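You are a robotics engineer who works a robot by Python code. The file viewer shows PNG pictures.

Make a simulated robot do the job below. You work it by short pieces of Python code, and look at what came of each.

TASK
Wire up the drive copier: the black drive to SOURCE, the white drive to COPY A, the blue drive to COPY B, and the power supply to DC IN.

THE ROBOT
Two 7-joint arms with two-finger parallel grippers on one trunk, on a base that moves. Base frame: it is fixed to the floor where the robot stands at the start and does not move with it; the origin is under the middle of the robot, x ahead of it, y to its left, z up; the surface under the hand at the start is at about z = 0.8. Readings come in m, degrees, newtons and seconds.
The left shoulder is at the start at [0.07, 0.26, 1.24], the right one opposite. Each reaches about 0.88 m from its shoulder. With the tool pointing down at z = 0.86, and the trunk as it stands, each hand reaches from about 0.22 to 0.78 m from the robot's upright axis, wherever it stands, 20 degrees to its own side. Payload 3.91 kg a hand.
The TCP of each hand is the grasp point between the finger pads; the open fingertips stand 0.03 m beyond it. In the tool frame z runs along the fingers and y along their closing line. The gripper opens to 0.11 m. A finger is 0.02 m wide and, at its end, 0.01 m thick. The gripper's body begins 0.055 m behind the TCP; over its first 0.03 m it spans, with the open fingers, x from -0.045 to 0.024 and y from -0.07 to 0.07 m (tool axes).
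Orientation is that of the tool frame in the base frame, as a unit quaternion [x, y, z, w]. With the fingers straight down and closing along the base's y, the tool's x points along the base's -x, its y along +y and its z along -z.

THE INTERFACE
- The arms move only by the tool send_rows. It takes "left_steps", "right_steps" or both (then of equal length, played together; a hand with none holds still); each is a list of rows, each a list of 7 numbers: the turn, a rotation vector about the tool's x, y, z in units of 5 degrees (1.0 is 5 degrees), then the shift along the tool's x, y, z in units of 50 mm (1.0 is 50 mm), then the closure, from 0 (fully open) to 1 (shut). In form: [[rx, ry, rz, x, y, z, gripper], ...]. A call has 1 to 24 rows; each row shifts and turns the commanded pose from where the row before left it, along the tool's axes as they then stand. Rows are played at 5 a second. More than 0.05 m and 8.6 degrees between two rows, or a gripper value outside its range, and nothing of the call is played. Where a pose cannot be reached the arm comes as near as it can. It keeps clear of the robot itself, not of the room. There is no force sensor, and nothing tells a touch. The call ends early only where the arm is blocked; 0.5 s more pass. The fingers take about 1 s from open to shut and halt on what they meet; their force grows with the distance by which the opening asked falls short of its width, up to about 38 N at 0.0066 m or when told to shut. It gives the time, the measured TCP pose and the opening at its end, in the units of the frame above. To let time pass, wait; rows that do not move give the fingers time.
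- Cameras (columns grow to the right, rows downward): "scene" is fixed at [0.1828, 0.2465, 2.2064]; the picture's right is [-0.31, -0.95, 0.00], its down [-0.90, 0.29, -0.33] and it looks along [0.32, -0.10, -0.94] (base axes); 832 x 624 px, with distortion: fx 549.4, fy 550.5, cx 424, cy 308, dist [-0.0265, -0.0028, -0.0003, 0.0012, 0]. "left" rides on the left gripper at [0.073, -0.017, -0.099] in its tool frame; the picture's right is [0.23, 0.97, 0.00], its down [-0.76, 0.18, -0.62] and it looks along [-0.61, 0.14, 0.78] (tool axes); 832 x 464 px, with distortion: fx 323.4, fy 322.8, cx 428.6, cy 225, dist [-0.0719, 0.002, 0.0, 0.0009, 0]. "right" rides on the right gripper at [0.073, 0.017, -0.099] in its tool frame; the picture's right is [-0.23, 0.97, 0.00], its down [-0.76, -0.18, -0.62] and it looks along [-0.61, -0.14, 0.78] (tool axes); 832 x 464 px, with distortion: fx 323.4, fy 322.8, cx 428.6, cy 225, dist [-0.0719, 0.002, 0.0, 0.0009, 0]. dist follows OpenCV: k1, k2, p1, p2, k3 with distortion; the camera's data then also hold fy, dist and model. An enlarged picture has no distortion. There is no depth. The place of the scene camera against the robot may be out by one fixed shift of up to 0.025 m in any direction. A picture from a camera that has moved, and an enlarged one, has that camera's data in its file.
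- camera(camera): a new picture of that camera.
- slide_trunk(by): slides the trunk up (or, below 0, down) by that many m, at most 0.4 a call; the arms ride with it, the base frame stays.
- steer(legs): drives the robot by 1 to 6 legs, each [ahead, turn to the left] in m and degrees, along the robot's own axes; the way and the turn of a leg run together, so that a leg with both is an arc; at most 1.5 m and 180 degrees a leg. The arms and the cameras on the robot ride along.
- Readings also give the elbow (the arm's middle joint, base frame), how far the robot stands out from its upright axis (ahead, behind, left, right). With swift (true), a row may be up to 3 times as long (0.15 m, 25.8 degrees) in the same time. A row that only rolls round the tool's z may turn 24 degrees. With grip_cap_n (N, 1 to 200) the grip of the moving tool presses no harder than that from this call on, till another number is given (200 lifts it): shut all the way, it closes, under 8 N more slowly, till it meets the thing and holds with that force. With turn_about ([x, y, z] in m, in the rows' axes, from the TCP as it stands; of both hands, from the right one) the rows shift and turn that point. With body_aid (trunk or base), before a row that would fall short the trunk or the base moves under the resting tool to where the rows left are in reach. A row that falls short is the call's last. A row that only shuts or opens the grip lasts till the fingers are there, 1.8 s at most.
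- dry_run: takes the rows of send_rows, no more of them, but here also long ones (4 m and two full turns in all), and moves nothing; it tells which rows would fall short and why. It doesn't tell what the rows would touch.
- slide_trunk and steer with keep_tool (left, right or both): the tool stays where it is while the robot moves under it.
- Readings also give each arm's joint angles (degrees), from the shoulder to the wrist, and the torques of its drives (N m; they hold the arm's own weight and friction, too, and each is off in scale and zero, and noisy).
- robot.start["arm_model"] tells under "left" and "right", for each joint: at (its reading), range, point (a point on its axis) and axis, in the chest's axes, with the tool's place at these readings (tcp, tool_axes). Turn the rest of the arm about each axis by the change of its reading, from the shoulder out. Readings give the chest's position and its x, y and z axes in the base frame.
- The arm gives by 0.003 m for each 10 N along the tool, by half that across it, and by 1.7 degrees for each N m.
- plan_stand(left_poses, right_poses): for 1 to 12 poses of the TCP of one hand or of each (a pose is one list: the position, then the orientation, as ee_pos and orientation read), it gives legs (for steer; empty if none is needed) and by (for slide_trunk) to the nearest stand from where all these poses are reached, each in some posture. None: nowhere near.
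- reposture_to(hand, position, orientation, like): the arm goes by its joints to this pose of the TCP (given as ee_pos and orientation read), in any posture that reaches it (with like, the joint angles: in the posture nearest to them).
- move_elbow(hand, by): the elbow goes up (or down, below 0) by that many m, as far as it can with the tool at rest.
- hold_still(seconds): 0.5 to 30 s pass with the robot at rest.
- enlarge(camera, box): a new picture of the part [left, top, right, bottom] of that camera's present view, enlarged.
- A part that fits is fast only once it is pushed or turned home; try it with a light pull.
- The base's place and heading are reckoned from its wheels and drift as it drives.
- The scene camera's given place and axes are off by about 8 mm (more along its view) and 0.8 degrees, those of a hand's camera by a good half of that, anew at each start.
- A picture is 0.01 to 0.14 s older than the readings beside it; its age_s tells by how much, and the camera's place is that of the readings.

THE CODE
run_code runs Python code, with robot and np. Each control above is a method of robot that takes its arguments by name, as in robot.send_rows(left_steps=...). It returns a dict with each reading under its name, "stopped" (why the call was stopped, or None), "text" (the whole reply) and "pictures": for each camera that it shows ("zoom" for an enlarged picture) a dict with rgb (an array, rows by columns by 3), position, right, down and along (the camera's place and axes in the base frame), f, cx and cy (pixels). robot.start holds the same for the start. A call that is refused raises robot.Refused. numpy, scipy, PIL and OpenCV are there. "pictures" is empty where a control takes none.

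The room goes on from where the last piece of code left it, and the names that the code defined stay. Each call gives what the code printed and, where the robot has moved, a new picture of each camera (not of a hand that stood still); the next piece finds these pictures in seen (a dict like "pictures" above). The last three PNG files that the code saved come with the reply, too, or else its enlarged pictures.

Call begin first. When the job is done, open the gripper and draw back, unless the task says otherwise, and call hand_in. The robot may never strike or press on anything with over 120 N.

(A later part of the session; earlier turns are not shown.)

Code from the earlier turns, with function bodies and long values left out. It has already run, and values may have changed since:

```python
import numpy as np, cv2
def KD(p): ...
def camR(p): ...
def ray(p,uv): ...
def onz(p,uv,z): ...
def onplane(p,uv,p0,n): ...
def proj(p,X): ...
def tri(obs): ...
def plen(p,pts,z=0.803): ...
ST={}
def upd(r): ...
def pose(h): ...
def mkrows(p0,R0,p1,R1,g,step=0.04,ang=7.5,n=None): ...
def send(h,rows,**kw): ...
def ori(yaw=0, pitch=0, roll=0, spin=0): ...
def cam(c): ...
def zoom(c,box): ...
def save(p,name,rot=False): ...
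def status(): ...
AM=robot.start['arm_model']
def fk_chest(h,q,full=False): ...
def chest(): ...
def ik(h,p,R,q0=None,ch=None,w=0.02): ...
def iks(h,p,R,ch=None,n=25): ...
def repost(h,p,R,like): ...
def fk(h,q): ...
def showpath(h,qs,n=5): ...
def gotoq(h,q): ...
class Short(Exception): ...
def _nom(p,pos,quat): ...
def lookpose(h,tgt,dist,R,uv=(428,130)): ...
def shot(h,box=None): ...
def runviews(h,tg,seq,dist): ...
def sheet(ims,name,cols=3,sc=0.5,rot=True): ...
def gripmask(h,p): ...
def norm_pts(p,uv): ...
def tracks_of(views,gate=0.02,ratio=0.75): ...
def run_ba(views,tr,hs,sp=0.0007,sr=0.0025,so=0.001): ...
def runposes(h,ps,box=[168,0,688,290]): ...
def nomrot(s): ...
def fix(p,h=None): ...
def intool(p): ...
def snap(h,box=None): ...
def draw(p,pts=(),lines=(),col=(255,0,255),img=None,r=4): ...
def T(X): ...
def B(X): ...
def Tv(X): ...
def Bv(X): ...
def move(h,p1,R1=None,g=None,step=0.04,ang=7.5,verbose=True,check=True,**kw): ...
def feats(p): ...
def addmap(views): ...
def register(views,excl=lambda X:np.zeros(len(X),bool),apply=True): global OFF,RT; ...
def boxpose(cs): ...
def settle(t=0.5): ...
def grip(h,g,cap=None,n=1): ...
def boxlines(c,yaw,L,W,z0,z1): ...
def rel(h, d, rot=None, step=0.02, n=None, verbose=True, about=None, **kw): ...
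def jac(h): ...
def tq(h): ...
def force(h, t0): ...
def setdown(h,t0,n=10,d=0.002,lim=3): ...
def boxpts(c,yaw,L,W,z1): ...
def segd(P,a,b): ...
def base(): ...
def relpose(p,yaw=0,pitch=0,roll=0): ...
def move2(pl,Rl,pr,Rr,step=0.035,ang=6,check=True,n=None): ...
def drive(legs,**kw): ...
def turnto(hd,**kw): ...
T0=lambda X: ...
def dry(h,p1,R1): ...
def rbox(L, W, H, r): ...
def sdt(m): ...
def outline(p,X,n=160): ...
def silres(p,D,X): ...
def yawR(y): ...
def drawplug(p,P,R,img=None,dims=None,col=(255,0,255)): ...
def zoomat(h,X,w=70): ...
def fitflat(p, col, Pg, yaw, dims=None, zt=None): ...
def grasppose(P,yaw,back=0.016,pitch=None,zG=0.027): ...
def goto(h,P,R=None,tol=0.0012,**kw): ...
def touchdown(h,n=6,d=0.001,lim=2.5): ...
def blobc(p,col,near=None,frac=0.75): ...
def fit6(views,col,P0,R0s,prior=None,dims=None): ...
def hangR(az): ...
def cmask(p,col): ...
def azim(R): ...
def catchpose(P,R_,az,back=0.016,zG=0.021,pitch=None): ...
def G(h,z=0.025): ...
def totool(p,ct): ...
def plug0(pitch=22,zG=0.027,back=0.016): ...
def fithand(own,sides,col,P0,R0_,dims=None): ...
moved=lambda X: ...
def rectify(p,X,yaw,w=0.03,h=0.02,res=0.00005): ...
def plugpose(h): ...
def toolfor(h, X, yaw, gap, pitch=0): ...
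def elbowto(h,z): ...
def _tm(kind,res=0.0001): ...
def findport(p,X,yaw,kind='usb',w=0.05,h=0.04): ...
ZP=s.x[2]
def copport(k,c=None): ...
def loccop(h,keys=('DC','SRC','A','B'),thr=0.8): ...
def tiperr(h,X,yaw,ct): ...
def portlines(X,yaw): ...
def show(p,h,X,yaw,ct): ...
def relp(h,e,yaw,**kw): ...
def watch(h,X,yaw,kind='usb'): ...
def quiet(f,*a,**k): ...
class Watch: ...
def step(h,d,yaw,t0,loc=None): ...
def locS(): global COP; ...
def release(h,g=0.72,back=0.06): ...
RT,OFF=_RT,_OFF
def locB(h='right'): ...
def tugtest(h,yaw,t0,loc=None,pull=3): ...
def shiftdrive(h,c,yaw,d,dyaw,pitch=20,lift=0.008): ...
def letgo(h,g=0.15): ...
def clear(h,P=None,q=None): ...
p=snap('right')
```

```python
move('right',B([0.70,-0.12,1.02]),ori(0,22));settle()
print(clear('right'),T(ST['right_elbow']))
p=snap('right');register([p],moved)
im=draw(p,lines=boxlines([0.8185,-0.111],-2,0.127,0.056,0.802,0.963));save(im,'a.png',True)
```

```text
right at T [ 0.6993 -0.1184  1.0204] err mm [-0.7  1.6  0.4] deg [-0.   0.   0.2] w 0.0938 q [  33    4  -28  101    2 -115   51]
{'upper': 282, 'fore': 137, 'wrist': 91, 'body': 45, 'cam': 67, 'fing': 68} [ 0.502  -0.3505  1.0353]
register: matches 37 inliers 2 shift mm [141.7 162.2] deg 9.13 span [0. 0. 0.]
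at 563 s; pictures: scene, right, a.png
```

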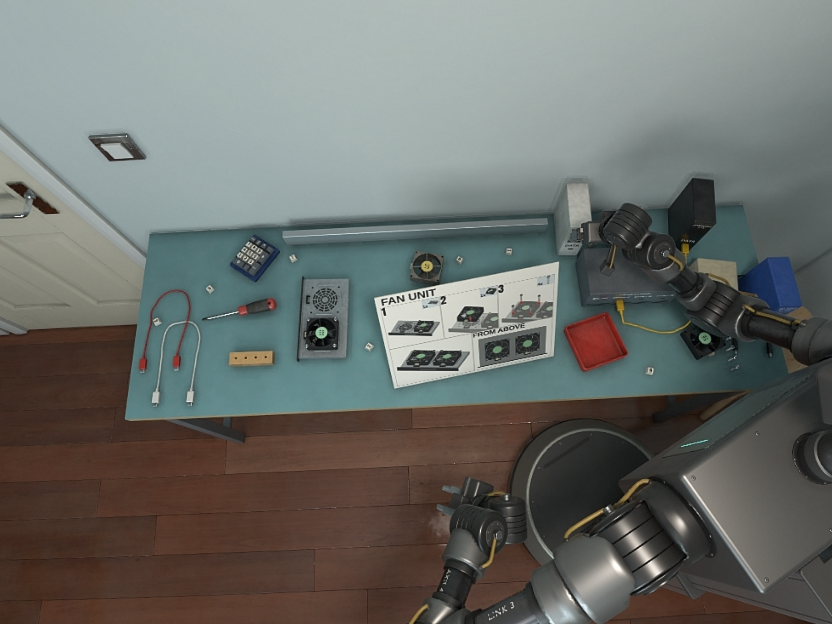

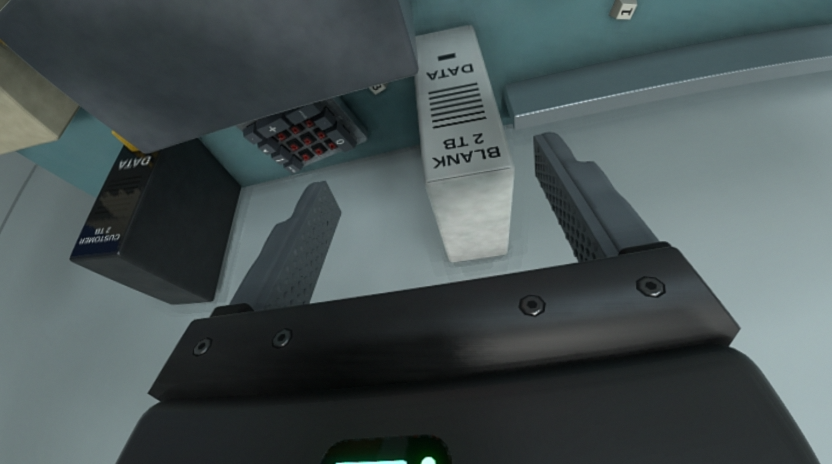

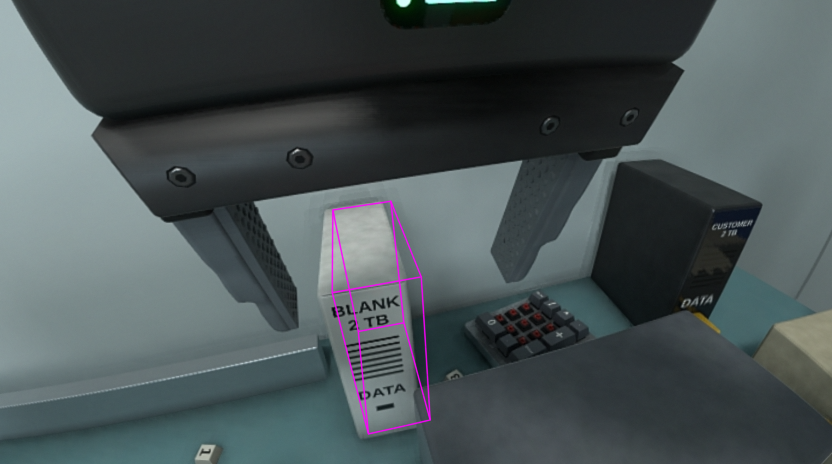

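```python
z1=snap('right',[330,0,590,145]);z2=snap('right',[340,140,600,285])
save(z1,'a.png');save(z2,'b.png');print(z1['rgb'].shape)
```

```text
(461, 832, 3)
at 563 s; pictures: a.png, b.png
```

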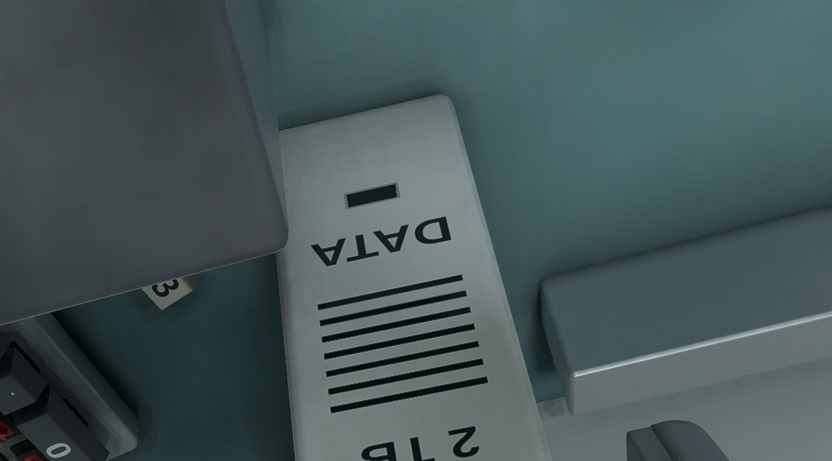

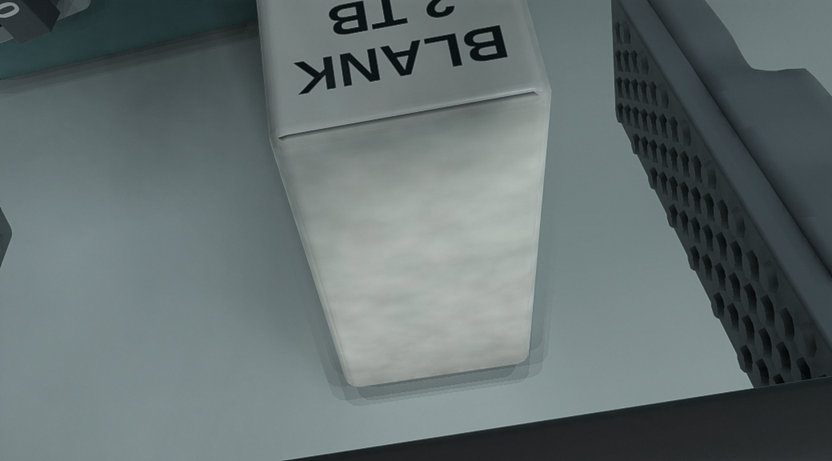

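```python
for n,p_,uv,z in (('top FR',z2,(271,141),0.963),('top FL',z2,(551,90),0.963),('top BR',z2,(349,388),0.963),('top BL',z2,(528,361),0.963),('bot FL',z1,(452,92),0.802),('port',z1,(372,196),ZP),('copier BL top',z1,(290,247),0.893),('bar FR bottom',z1,(540,278),0.802),('key3',z1,(166,290),0.812),('wall',z2,(100,62),0.802),('wall',z2,(250,27),0.802),('bar top',z1,(572,373),0.83)):
    print(n,T(onz(p_,uv,z)))
```

```text
top FR [ 0.7538 -0.1272  0.963 ]
top FL [ 0.7555 -0.0714  0.963 ]
top BR [ 0.8862 -0.1329  0.963 ]
top BL [ 0.8878 -0.0769  0.963 ]
bot FL [ 0.7536 -0.0713  0.802 ]
port [ 0.7503 -0.0993  0.8454]
copier BL top [ 0.7262 -0.1193  0.893 ]
bar FR bottom [ 0.8243 -0.047   0.802 ]
key3 [ 0.7857 -0.1712  0.812 ]
wall [ 0.8889 -0.2188  0.802 ]
wall [ 0.8878 -0.1549  0.802 ]
bar top [ 0.8441 -0.0416  0.83  ]
at 563 s; pictures: none, as the robot has not moved
```

```python
OFF=OFF+Bv([0.001,0.0105,0])
cW=np.array([0.8198,-0.1126]);yW=-2.3
Rg=ori(yW,20);Pg=B(np.r_[cW,0.943])-yawR(yW)[:,0]*0.006
move('right',Pg-Rg[:,2]*0.075,Rg);print(clear('right'))
goto('right',Pg,Rg,step=0.02,tol=0.0015)
print(T(ST['right_elbow']),clear('right'))
save(snap('right'),'a.png',True)
```

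```text
right at T [ 0.7879 -0.1126  1.0125] err mm [-0.3 -1.2 -1. ] deg [-0.1  0.2 -0.2] w 0.0938 q [  42    2  -21   78    2 -105   45]
{'upper': 260, 'fore': 139, 'wrist': 131, 'body': 123, 'cam': 68, 'fing': 151}
right at T [ 0.8125 -0.1126  0.9432] err mm [-1.3 -0.2  0.2] w 0.0938 q [ 42   2 -20  65   3 -91  45]
[ 0.5324 -0.3263  1.0726] {'upper': 260, 'fore': 128, 'wrist': 124, 'body': 132, 'cam': 92, 'fing': 191}
at 568 s; pictures: scene, right, a.png
```

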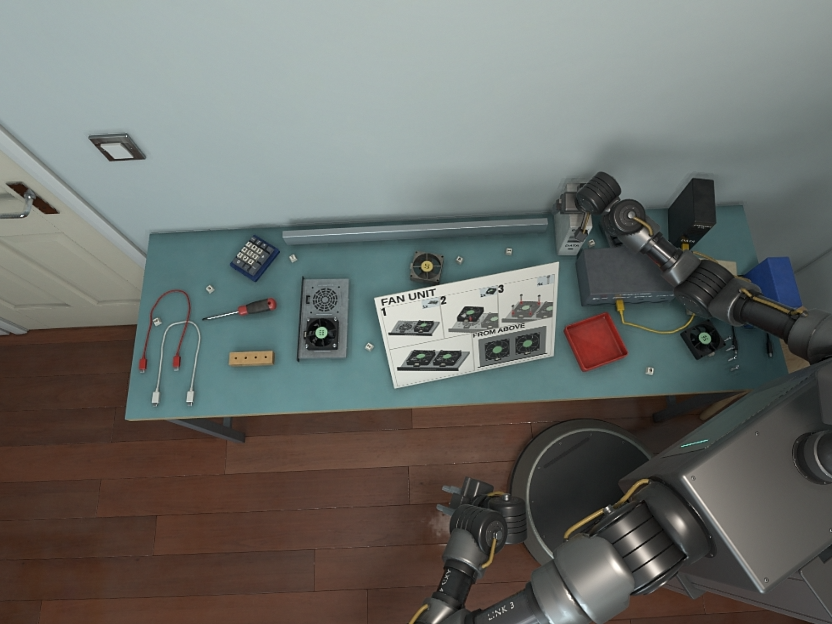

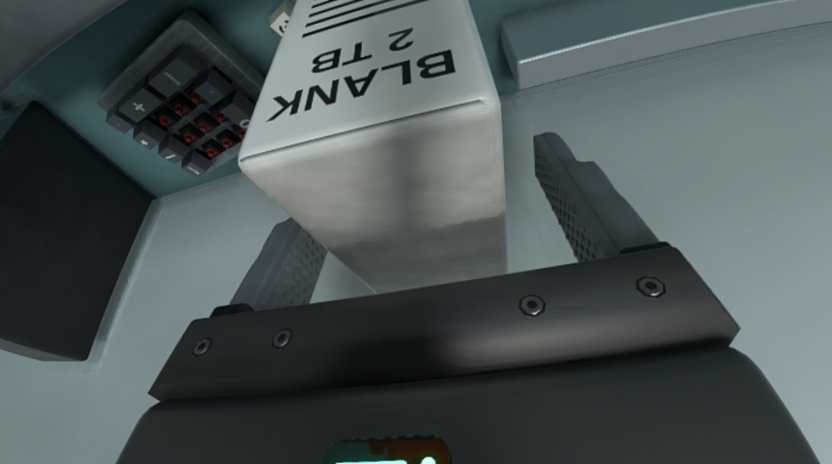

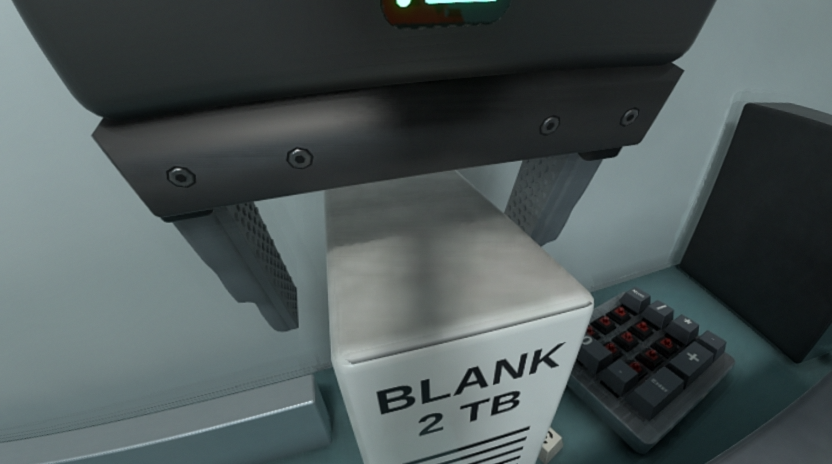

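```python
t0=tq('right')
grip('right',0.4);grip('right',1.0);settle();print(force('right',t0).round(1))
rel('right',[-0.002,0,0.007],n=3);settle();print(force('right',t0).round(1))
rel('right',[0,0.0175,0],rot=[0,0,2.3],about=B(np.r_[cW,0.9]),n=5);settle();print(force('right',t0).round(1))
save(snap('right'),'a.png',True)
```

```text
right width 0.066 None
right width 0.0558 None
[ 1.6  1.6 -1.1]
right at T [ 0.8121 -0.1118  0.946 ] moved mm [-1.7  1.4  3.6] w 0.0558
[-0.2  0.  10.9]
right at T [ 0.8104 -0.0952  0.9499] moved mm [-2.2 17.   5.1] w 0.0558
[ 0.5  1.3 11.6]
at 575 s; pictures: scene, right, a.png
```

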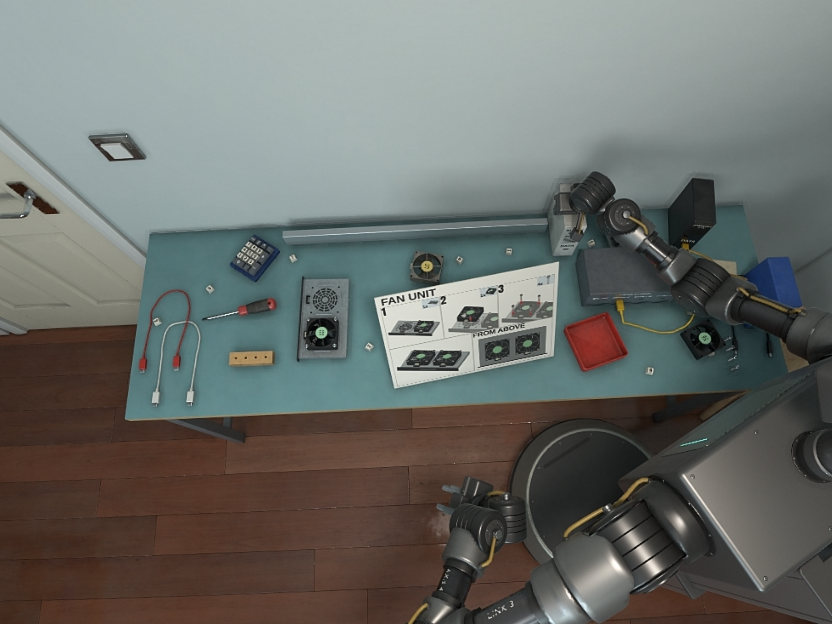

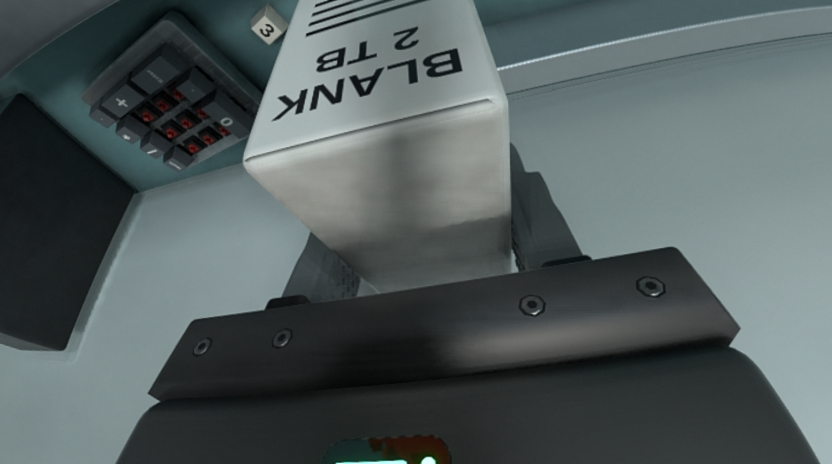

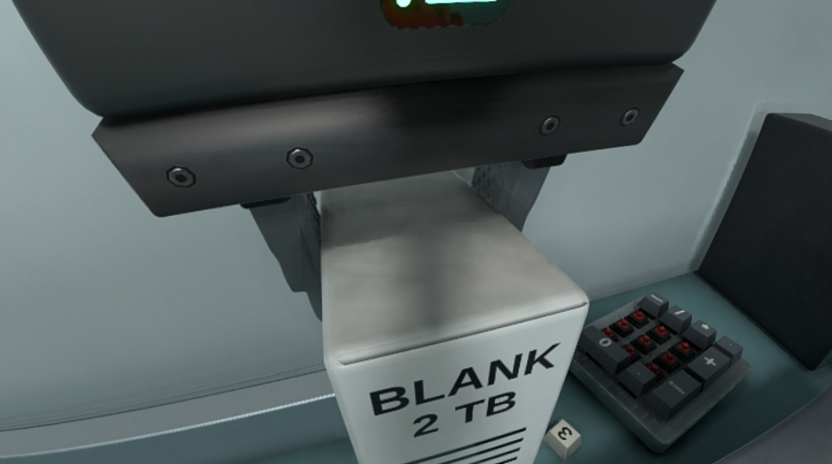

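```python
rel('right',[0,0,-0.003],n=1);settle()
for i in range(8):
    rel('right',[0.002,0,0],n=1,verbose=False);settle();F=force('right',t0);print(T(pose('right')[0]),F.round(1))
    if F[0]>2.2:break
```

```text
right at T [ 0.8105 -0.0951  0.9463] moved mm [-0.1  0.2 -3.3] w 0.0558
[ 0.8121 -0.0952  0.9464] [-0.7  0.7 11. ]
[ 0.8149 -0.0952  0.9461] [-0.4  0.9 11.4]
[ 0.8165 -0.0952  0.9464] [ 0.1  0.3 11.2]
[ 0.8184 -0.0949  0.9474] [-0.6  0.6 11.7]
[ 0.8216 -0.0968  0.9459] [-0.1  0.4 11.2]
[ 0.8226 -0.0953  0.9473] [ 1.7  1.8 11.7]
[ 0.8227 -0.0955  0.9472] [ 5.9  1.7 12.2]
at 584 s; pictures: scene, right
```

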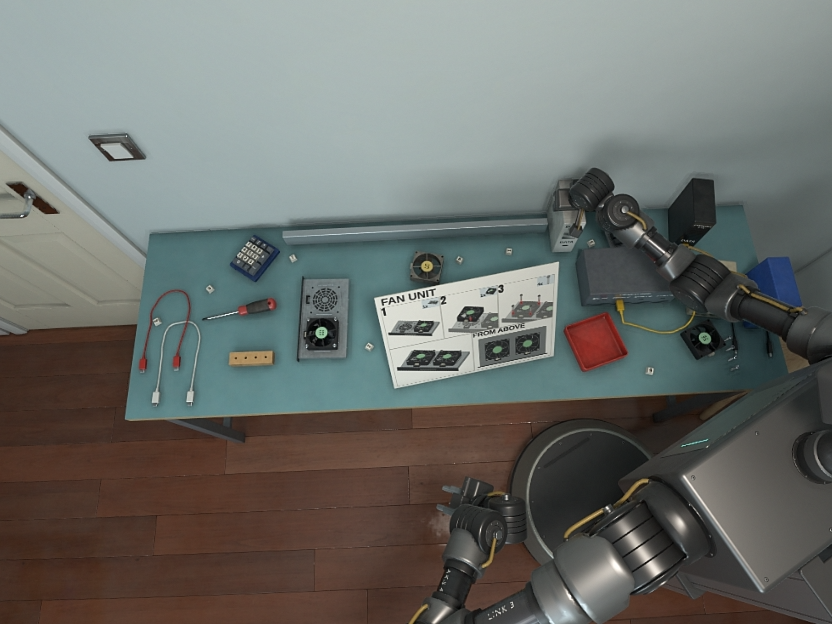

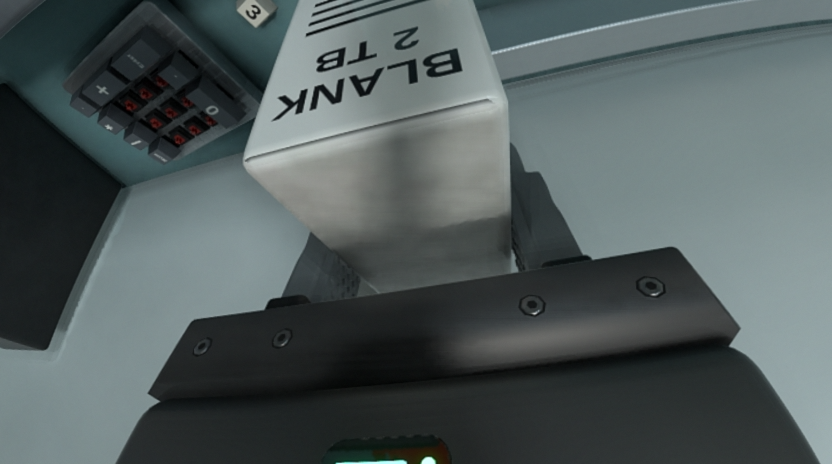

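```python
rel('right',[-0.002,0,0],n=1);settle();print(force('right',t0).round(1))
setdown('right',t0,d=0.0018,lim=1.5)
letgo('right')
move('right',B([0.71,-0.11,1.02]),ori(0,22));settle();print(clear('right'))
p=snap('right');X=B([0.759,-0.094,ZP]);z=zoomat('right',X,80);uv,sc=findport(z,X,0);print(sc,T(onz(z,uv,ZP)))
save(draw(p,lines=boxlines([0.8275,-0.0955],0,0.133,0.056,0.802,0.963)),'a.png',True);save(z,'b.png',True)
```

```text
right at T [ 0.8227 -0.0954  0.9474] moved mm [-0.   0.1  0.2] w 0.0558
[ 2.9  1.8 11. ]
[ 0.8226 -0.0945  0.9447] [ 1.8  1.3 11.2]
[ 0.8227 -0.0954  0.9431] [ 1.   0.6 10.2]
[ 0.8225 -0.0957  0.943 ] [-0.8  1.   6.5]
[ 0.8226 -0.0957  0.943 ] [-2.2  1.7  1.1]
right width 0.0679 None
right width 0.0938 None
right at T [ 0.7938 -0.0953  1.0193] err mm [-0.4 -1.2  0.4] deg [ 0.1 -0.   0. ] w 0.0938 q [  44    0  -21   75    3 -103   44]
right at T [ 0.7098 -0.1104  1.0193] err mm [-0.2 -0.4 -0.7] deg [ 0.1 -0.1 -0. ] w 0.0938 q [  36    4  -29   95    4 -113   50]
{'upper': 278, 'fore': 129, 'wrist': 87, 'body': 50, 'cam': 54, 'fing': 74}
0.9523025155067444 [ 0.7576 -0.0949  0.8454]
at 594 s; pictures: scene, right, a.png, b.png
```

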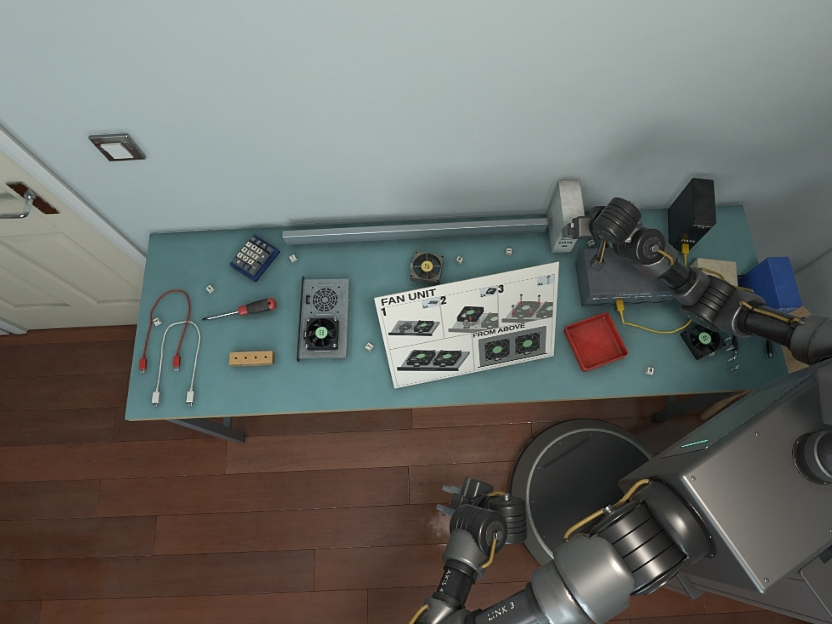

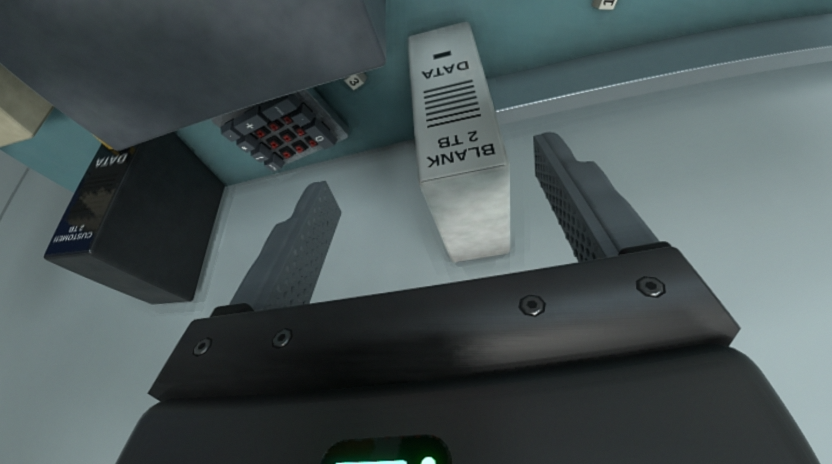

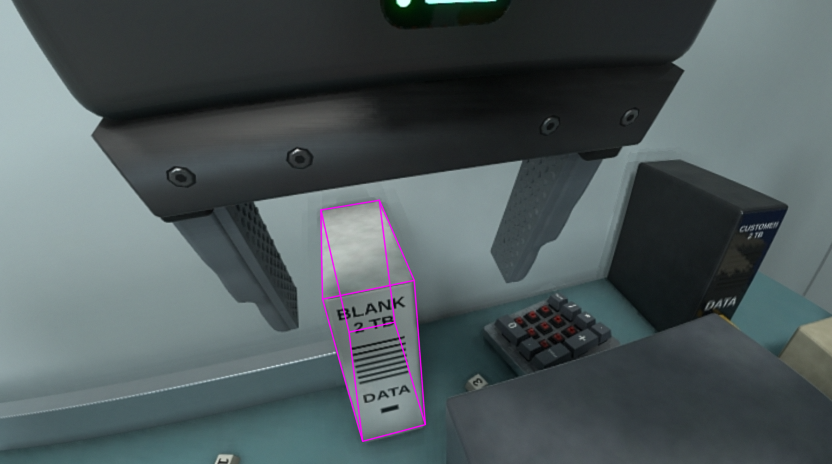

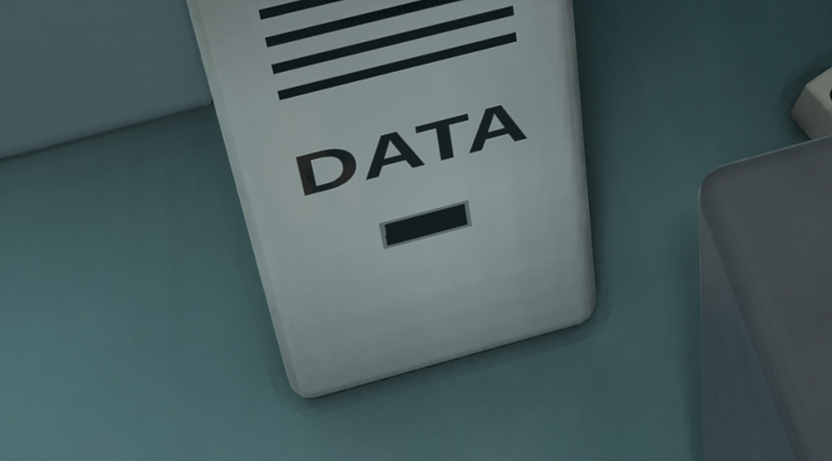

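```python
WP=np.array([0.7576,-0.0949,ZP])
r=upd(robot.slide_trunk(by=0.09));print(r['stopped'])
turnto(0)
drive([[-0.11,0]])
status()
for h in('left','right'):
    P,R_=pose(h);print(h,Tv(R_[:,2]).round(2),Tv(R_[:,0]).round(2))
pl,Rl=relpose([0.52,0.12,1.22],-35,30);pr,Rr=relpose([0.52,-0.12,1.22],35,30)
print(dry('left',pl,Rl)[:300]);print(dry('right',pr,Rr)[:300])
```

```text
None
base [ 0.102 -0.263 -1.14 ] None
base [-0.006 -0.263 -0.84 ] None
left [0.2587 0.1741 1.0081] 0.031 [-10.5, 72.3, -39.3, 140.4, -45.9, -83.7, 154.3] elbow [0.0745 0.3504 1.2901]
right [ 0.5995 -0.4298  1.1083] 0.0938 [35.6, 2.8, -27.4, 95.3, 1.2, -113.1, 51.4] elbow [ 0.3027 -0.5325  1.1331]
[-0.0675, -0.2378, -15.4] [-0.0657, -0.238, 1.4243] [-0.934, 0.006] [0.651, 0.284, 0.691, 0.328]
left [ 0.45  0.36 -0.82] [-0.63 -0.52 -0.57]
right [ 0.32 -0.19 -0.93] [-0.81  0.46 -0.37]
left hand would fall short: row 2, 3, 4, 5, 6, 9, 11, 12 (row 2: joint 4 at its end (1 is at the shoulder); short by 0.02 m and 3.0 degrees; another posture of the arm reaches the last pose; with body_aid the robot looks for a place from which the rows are in reach)
right hand would fall short: row 4, 5, 6, 7, 8, 9 (row 4: joint 6 at its end (1 is at the shoulder); short by 0.015 m and 6.0 degrees; another posture of the arm reaches the last pose; with body_aid the robot looks for a place from which the rows are in reach)
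at 599 s; pictures: scene, right, left
```

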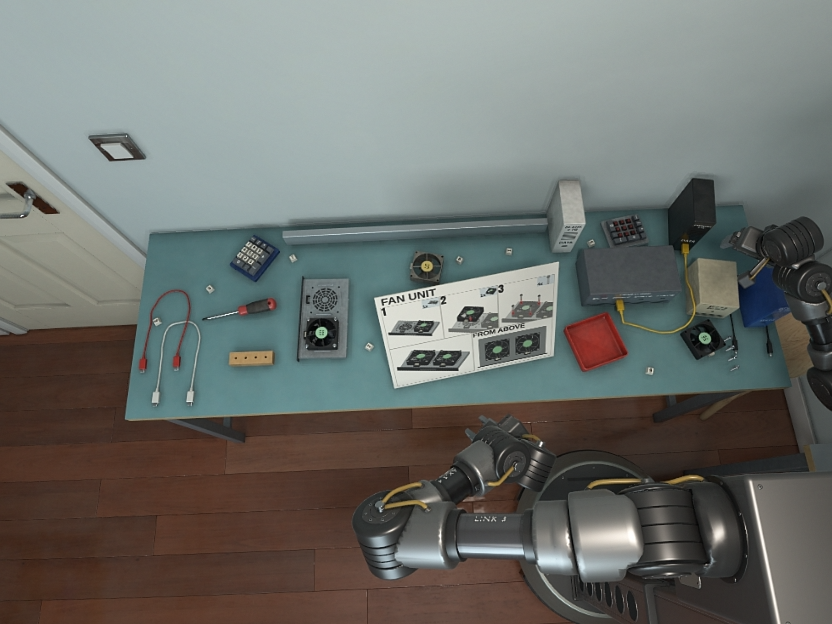

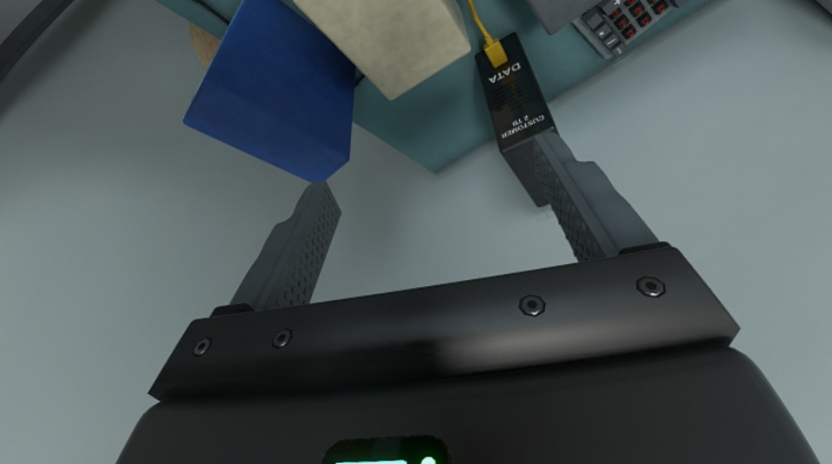

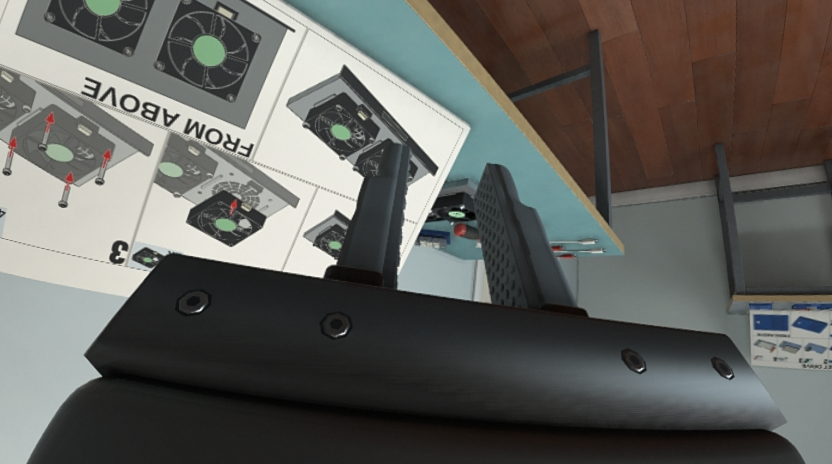

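```python
for h,P,R_ in(('left',pl,Rl),('right',pr,Rr)):
    for q,e,m,pts in iks(h,P,R_,n=15)[:5]: print(h,q.round().astype(int),round(m),T(pts[3]).round(2))
for P,R_ in(([0.40,0.05,1.03],ori(10,30)),([0.42,0.0,1.05],ori(0,30)),([0.42,-0.03,1.05],ori(-20,30))):
    print(dry('left',B(P),R_)[:200])
for P,R_ in(([0.55,-0.38,1.15],ori(35,45)),([0.55,-0.38,1.20],ori(35,55)),([0.55,-0.38,1.12],ori(35,35))):
    print(dry('right',B(P),R_)[:200])
```

```text
left [ 106   30 -106  123  -59  -18  146] 21 [0.4  0.15 1.51]
right [ 106   30 -106  123  -59  -18  145] 21 [ 0.39 -0.69  1.51]
every row is in reach
every row is in reach
left hand would fall short: row 8 (row 8: the arm would meet the robot's body; short by 0.005 m and 1.0 degrees; another posture of the arm reaches the last pose; with body_aid the robot looks for a p
right hand would fall short: row 9 (row 9: the arm would meet the robot's body; short by 0.004 m and 3.0 degrees; another posture of the arm reaches the last pose; with body_aid the robot looks for a 
right hand would fall short: row 9 (row 9: the arm would meet the robot's body; short by 0.011 m and 7.0 degrees; another posture of the arm reaches the last pose; with body_aid the robot looks for a 
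right hand would fall short: row 6, 7, 8, 9 (row 6: the arm would meet the robot's body; short by 0.004 m and 4.0 degrees; another posture of the arm reaches the last pose; with body_aid the robot loo
at 599 s; pictures: scene
```

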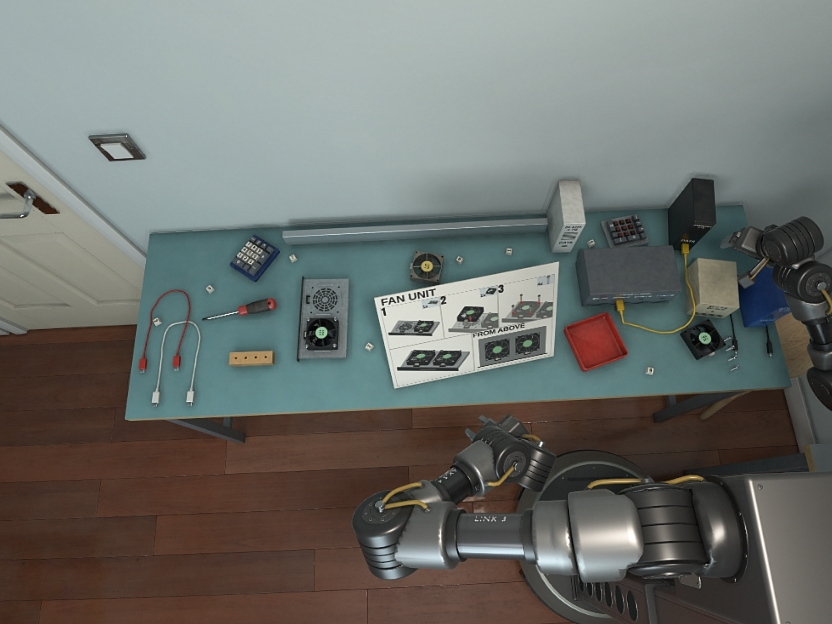

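```python
move('right',B([0.56,-0.43,1.08]),ori(-10,45))
elbowto('right',1.40)
move('left',B([0.42,0.02,1.07]),ori(0,30));print(clear('left'))
elbowto('left',1.40)
print(dry('left',pl,Rl)[:300]);print(dry('right',pr,Rr)[:300])
```

```text
right at T [ 0.558  -0.4311  1.0814] err mm [-2.  -1.1  1.4] deg [ 0.  -0.3 -0.2] w 0.0938 q [ 31  24 -51 113  -6 -91  67]
right elbow [ 0.3395 -0.6518  1.1982] [ 52  23 -94 108  82 -96  17] None
left at T [0.4189 0.0198 1.0705] err mm [-1.1 -0.2  0.5] deg [-0.1  0.1  0. ] w 0.031 q [  20   44  -61  137   71 -101   -1]
{'upper': 319, 'fore': 308, 'wrist': 236, 'body': 178, 'cam': 269, 'fing': 129}
left elbow [0.2218 0.252  1.1879] [  31   47  -78  138   82 -100    1] None
left hand would fall short: row 2, 3, 4, 5, 6, 7 (row 2: the arm would meet the robot's body; short by 0.022 m and 3.0 degrees; another posture of the arm reaches the last pose; with body_aid the robot looks for a place from which the rows are in reach)
right hand would fall short: row 3, 4, 5, 6, 7 (row 3: the arm would meet the robot's body; short by 0.005 m and 2.0 degrees; another posture of the arm reaches the last pose; with body_aid the robot looks for a place from which the rows are in reach)
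at 606 s; pictures: scene, right, left
```

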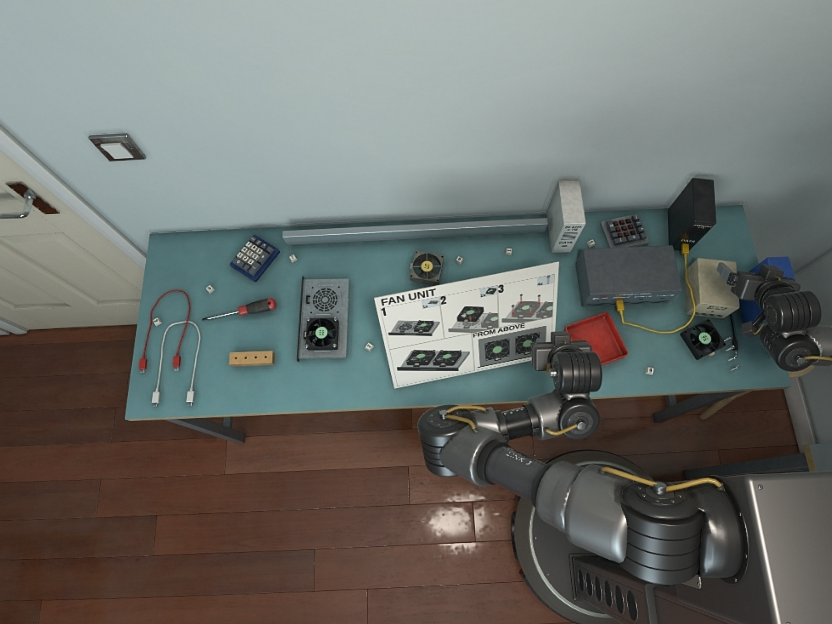

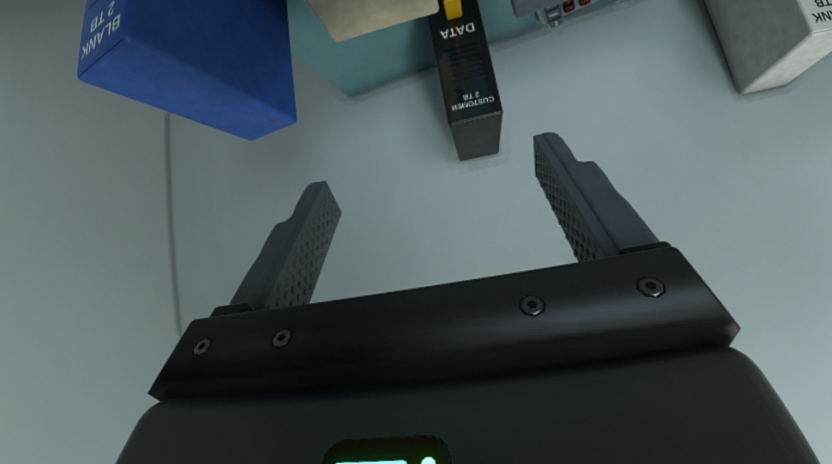

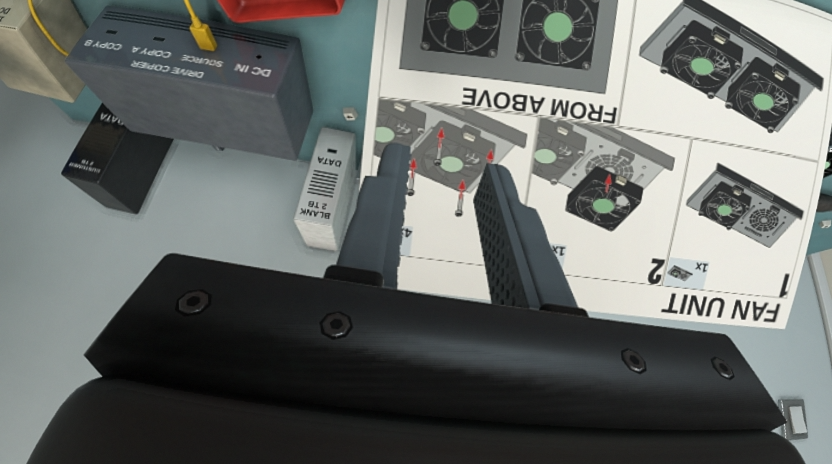

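```python
QT=np.array([106,30,-106,123,-59,-18,146.])
print(AM['left']['range'])
for h in('right','left'):
    q0=np.array(ST[h+'_joint angles']);showpath(h,[q0,QT],6)
    if h=='left':
        for t in np.linspace(0,1,7):print(clear(h,q=q0*(1-t)+QT*t))
```

```text
[[-66.0, 170.0], [-23.0, 147.0], [-147.0, 147.0], [2.0, 144.0], [-84.0, 84.0], [-115.0, 115.0], [-172.0, 172.0]]
[ 61.  24. -96. 110.  59. -83.  39.] tcp [ 0.6104 -0.385   1.1759] z [ 0.9017 -0.0259 -0.4307] elb [ 0.3709 -0.657   1.2486]
[ 70.  25. -98. 113.  35. -70.  60.] tcp [ 0.6197 -0.3221  1.2458] z [ 0.9425  0.2265 -0.2265] elb [ 0.3916 -0.6647  1.2993]
[  79.   26. -100.  115.   12.  -57.   82.] tcp [ 0.5967 -0.27    1.2733] z [ 0.8365  0.4929 -0.1996] elb [ 0.404  -0.6722  1.3523]
[  88.   28. -102.  118.  -12.  -44.  103.] tcp [ 0.5617 -0.2567  1.2609] z [ 0.6653  0.6343 -0.3651] elb [ 0.4078 -0.6796  1.4062]
[  97.   29. -104.  120.  -35.  -31.  125.] tcp [ 0.5324 -0.2983  1.2325] z [ 0.5146  0.5601 -0.6343] elb [ 0.4033 -0.6868  1.4595]
[ 106.   30. -106.  123.  -59.  -18.  146.] tcp [ 0.513  -0.3914  1.2214] z [ 0.4171  0.268  -0.8629] elb [ 0.3905 -0.6939  1.511 ]
[ 44.  44. -83. 135.  59. -86.  25.] tcp [ 0.5054 -0.0416  1.1487] z [ 0.7886 -0.067  -0.6119] elb [0.278  0.2349 1.2157]
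[ 56.  42. -87. 133.  35. -72.  49.] tcp [ 0.5427 -0.1282  1.2223] z [ 0.8946 -0.2899 -0.3514] elb [0.3267 0.2189 1.2559]
[ 68.  39. -92. 130.  12. -59.  73.] tcp [ 0.537  -0.2106  1.2601] z [ 0.8008 -0.5625 -0.2431] elb [0.3664 0.2027 1.3082]
[ 81.  36. -97. 128. -12. -45.  98.] tcp [ 0.5152 -0.2538  1.2532] z [ 0.6098 -0.7214 -0.3605] elb [0.394  0.1863 1.3702]
[  94.   33. -101.  125.  -35.  -32.  122.] tcp [ 0.5061 -0.2344  1.2256] z [ 0.4592 -0.6441 -0.6279] elb [0.4073 0.1698 1.4389]
[ 106.   30. -106.  123.  -59.  -18.  146.] tcp [ 0.517  -0.1532  1.2213] z [ 0.4073 -0.3144 -0.8629] elb [0.4047 0.1533 1.5108]
{'upper': 301, 'fore': 308, 'wrist': 235, 'body': 178, 'cam': 268, 'fing': 128}
{'upper': 271, 'fore': 286, 'wrist': 227, 'body': 179, 'cam': 227, 'fing': 104}
{'upper': 254, 'fore': 269, 'wrist': 246, 'body': 184, 'cam': 224, 'fing': 168}
{'upper': 263, 'fore': 278, 'wrist': 273, 'body': 222, 'cam': 250, 'fing': 257}
{'upper': 298, 'fore': 302, 'wrist': 286, 'body': 245, 'cam': 267, 'fing': 288}
{'upper': 354, 'fore': 341, 'wrist': 283, 'body': 227, 'cam': 266, 'fing': 262}
{'upper': 421, 'fore': 392, 'wrist': 282, 'body': 215, 'cam': 275, 'fing': 187}
at 606 s; pictures: none, as the robot has not moved
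```

```python
r=repost('right',pr,Rr,QT);print(ST['right_joint angles'])
r=repost('left',pl,Rl,QT);print(ST['left_joint angles'])
status()
```

```text
None
[106.5, 29.9, -106.3, 122.9, -58.9, -17.4, 145.2]
None
[106.0, 30.2, -106.0, 123.0, -59.2, -17.7, 145.4]
left [ 0.516  -0.1507  1.2197] 0.031 [106.0, 30.2, -106.0, 123.0, -59.2, -17.7, 145.4] elbow [0.4022 0.1522 1.5091]
right [ 0.5123 -0.392   1.2195] 0.0938 [106.3, 29.9, -106.4, 122.9, -58.8, -17.7, 145.0] elbow [ 0.3895 -0.694   1.5119]
[-0.0675, -0.2378, -15.4] [-0.0666, -0.237, 1.4233] [-0.934, 0.006] [0.571, 0.284, 0.495, 0.494]
at 613 s; pictures: scene, right, left
```

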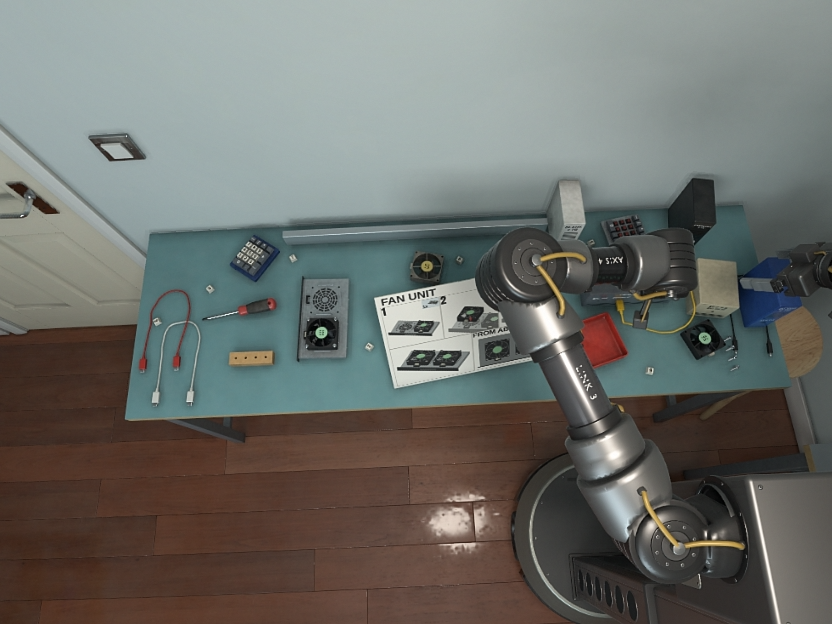

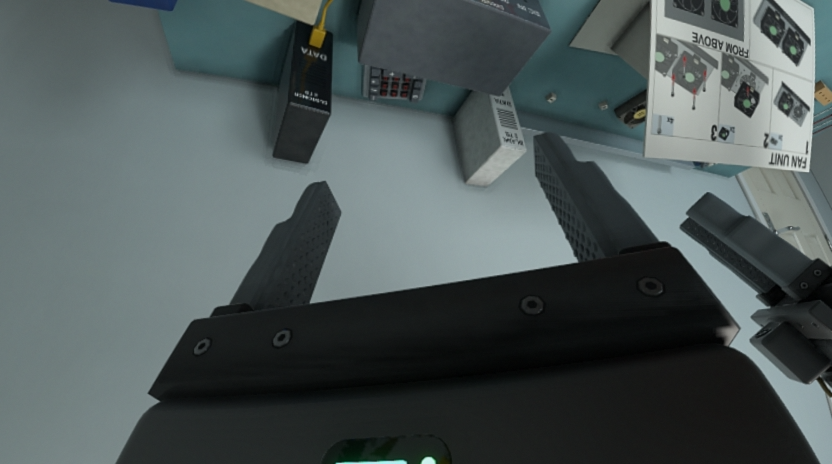

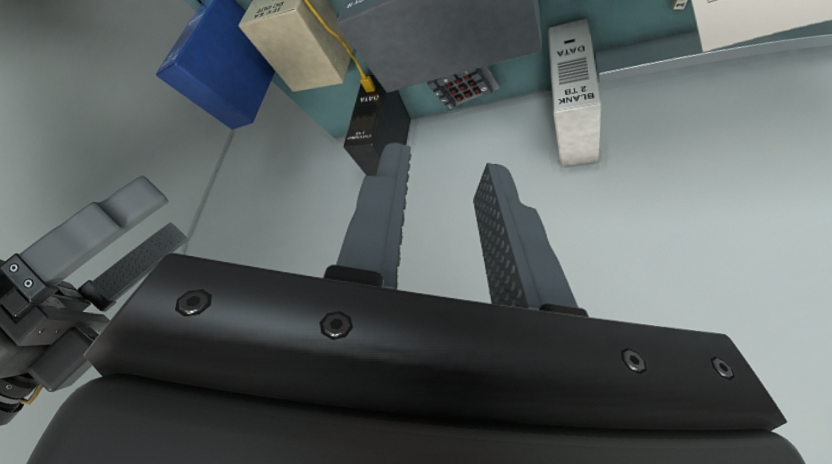

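```python
turnto(90)
drive([[0.9,0]])
save(snap('left'),'a.png',True);save(snap('right'),'b.png',True)
```

```text
base [-0.004 -0.266 90.76 ] None
base [-0.018  0.635 90.96 ] None
at 623 s; pictures: scene, right, left, a.png, b.png
```

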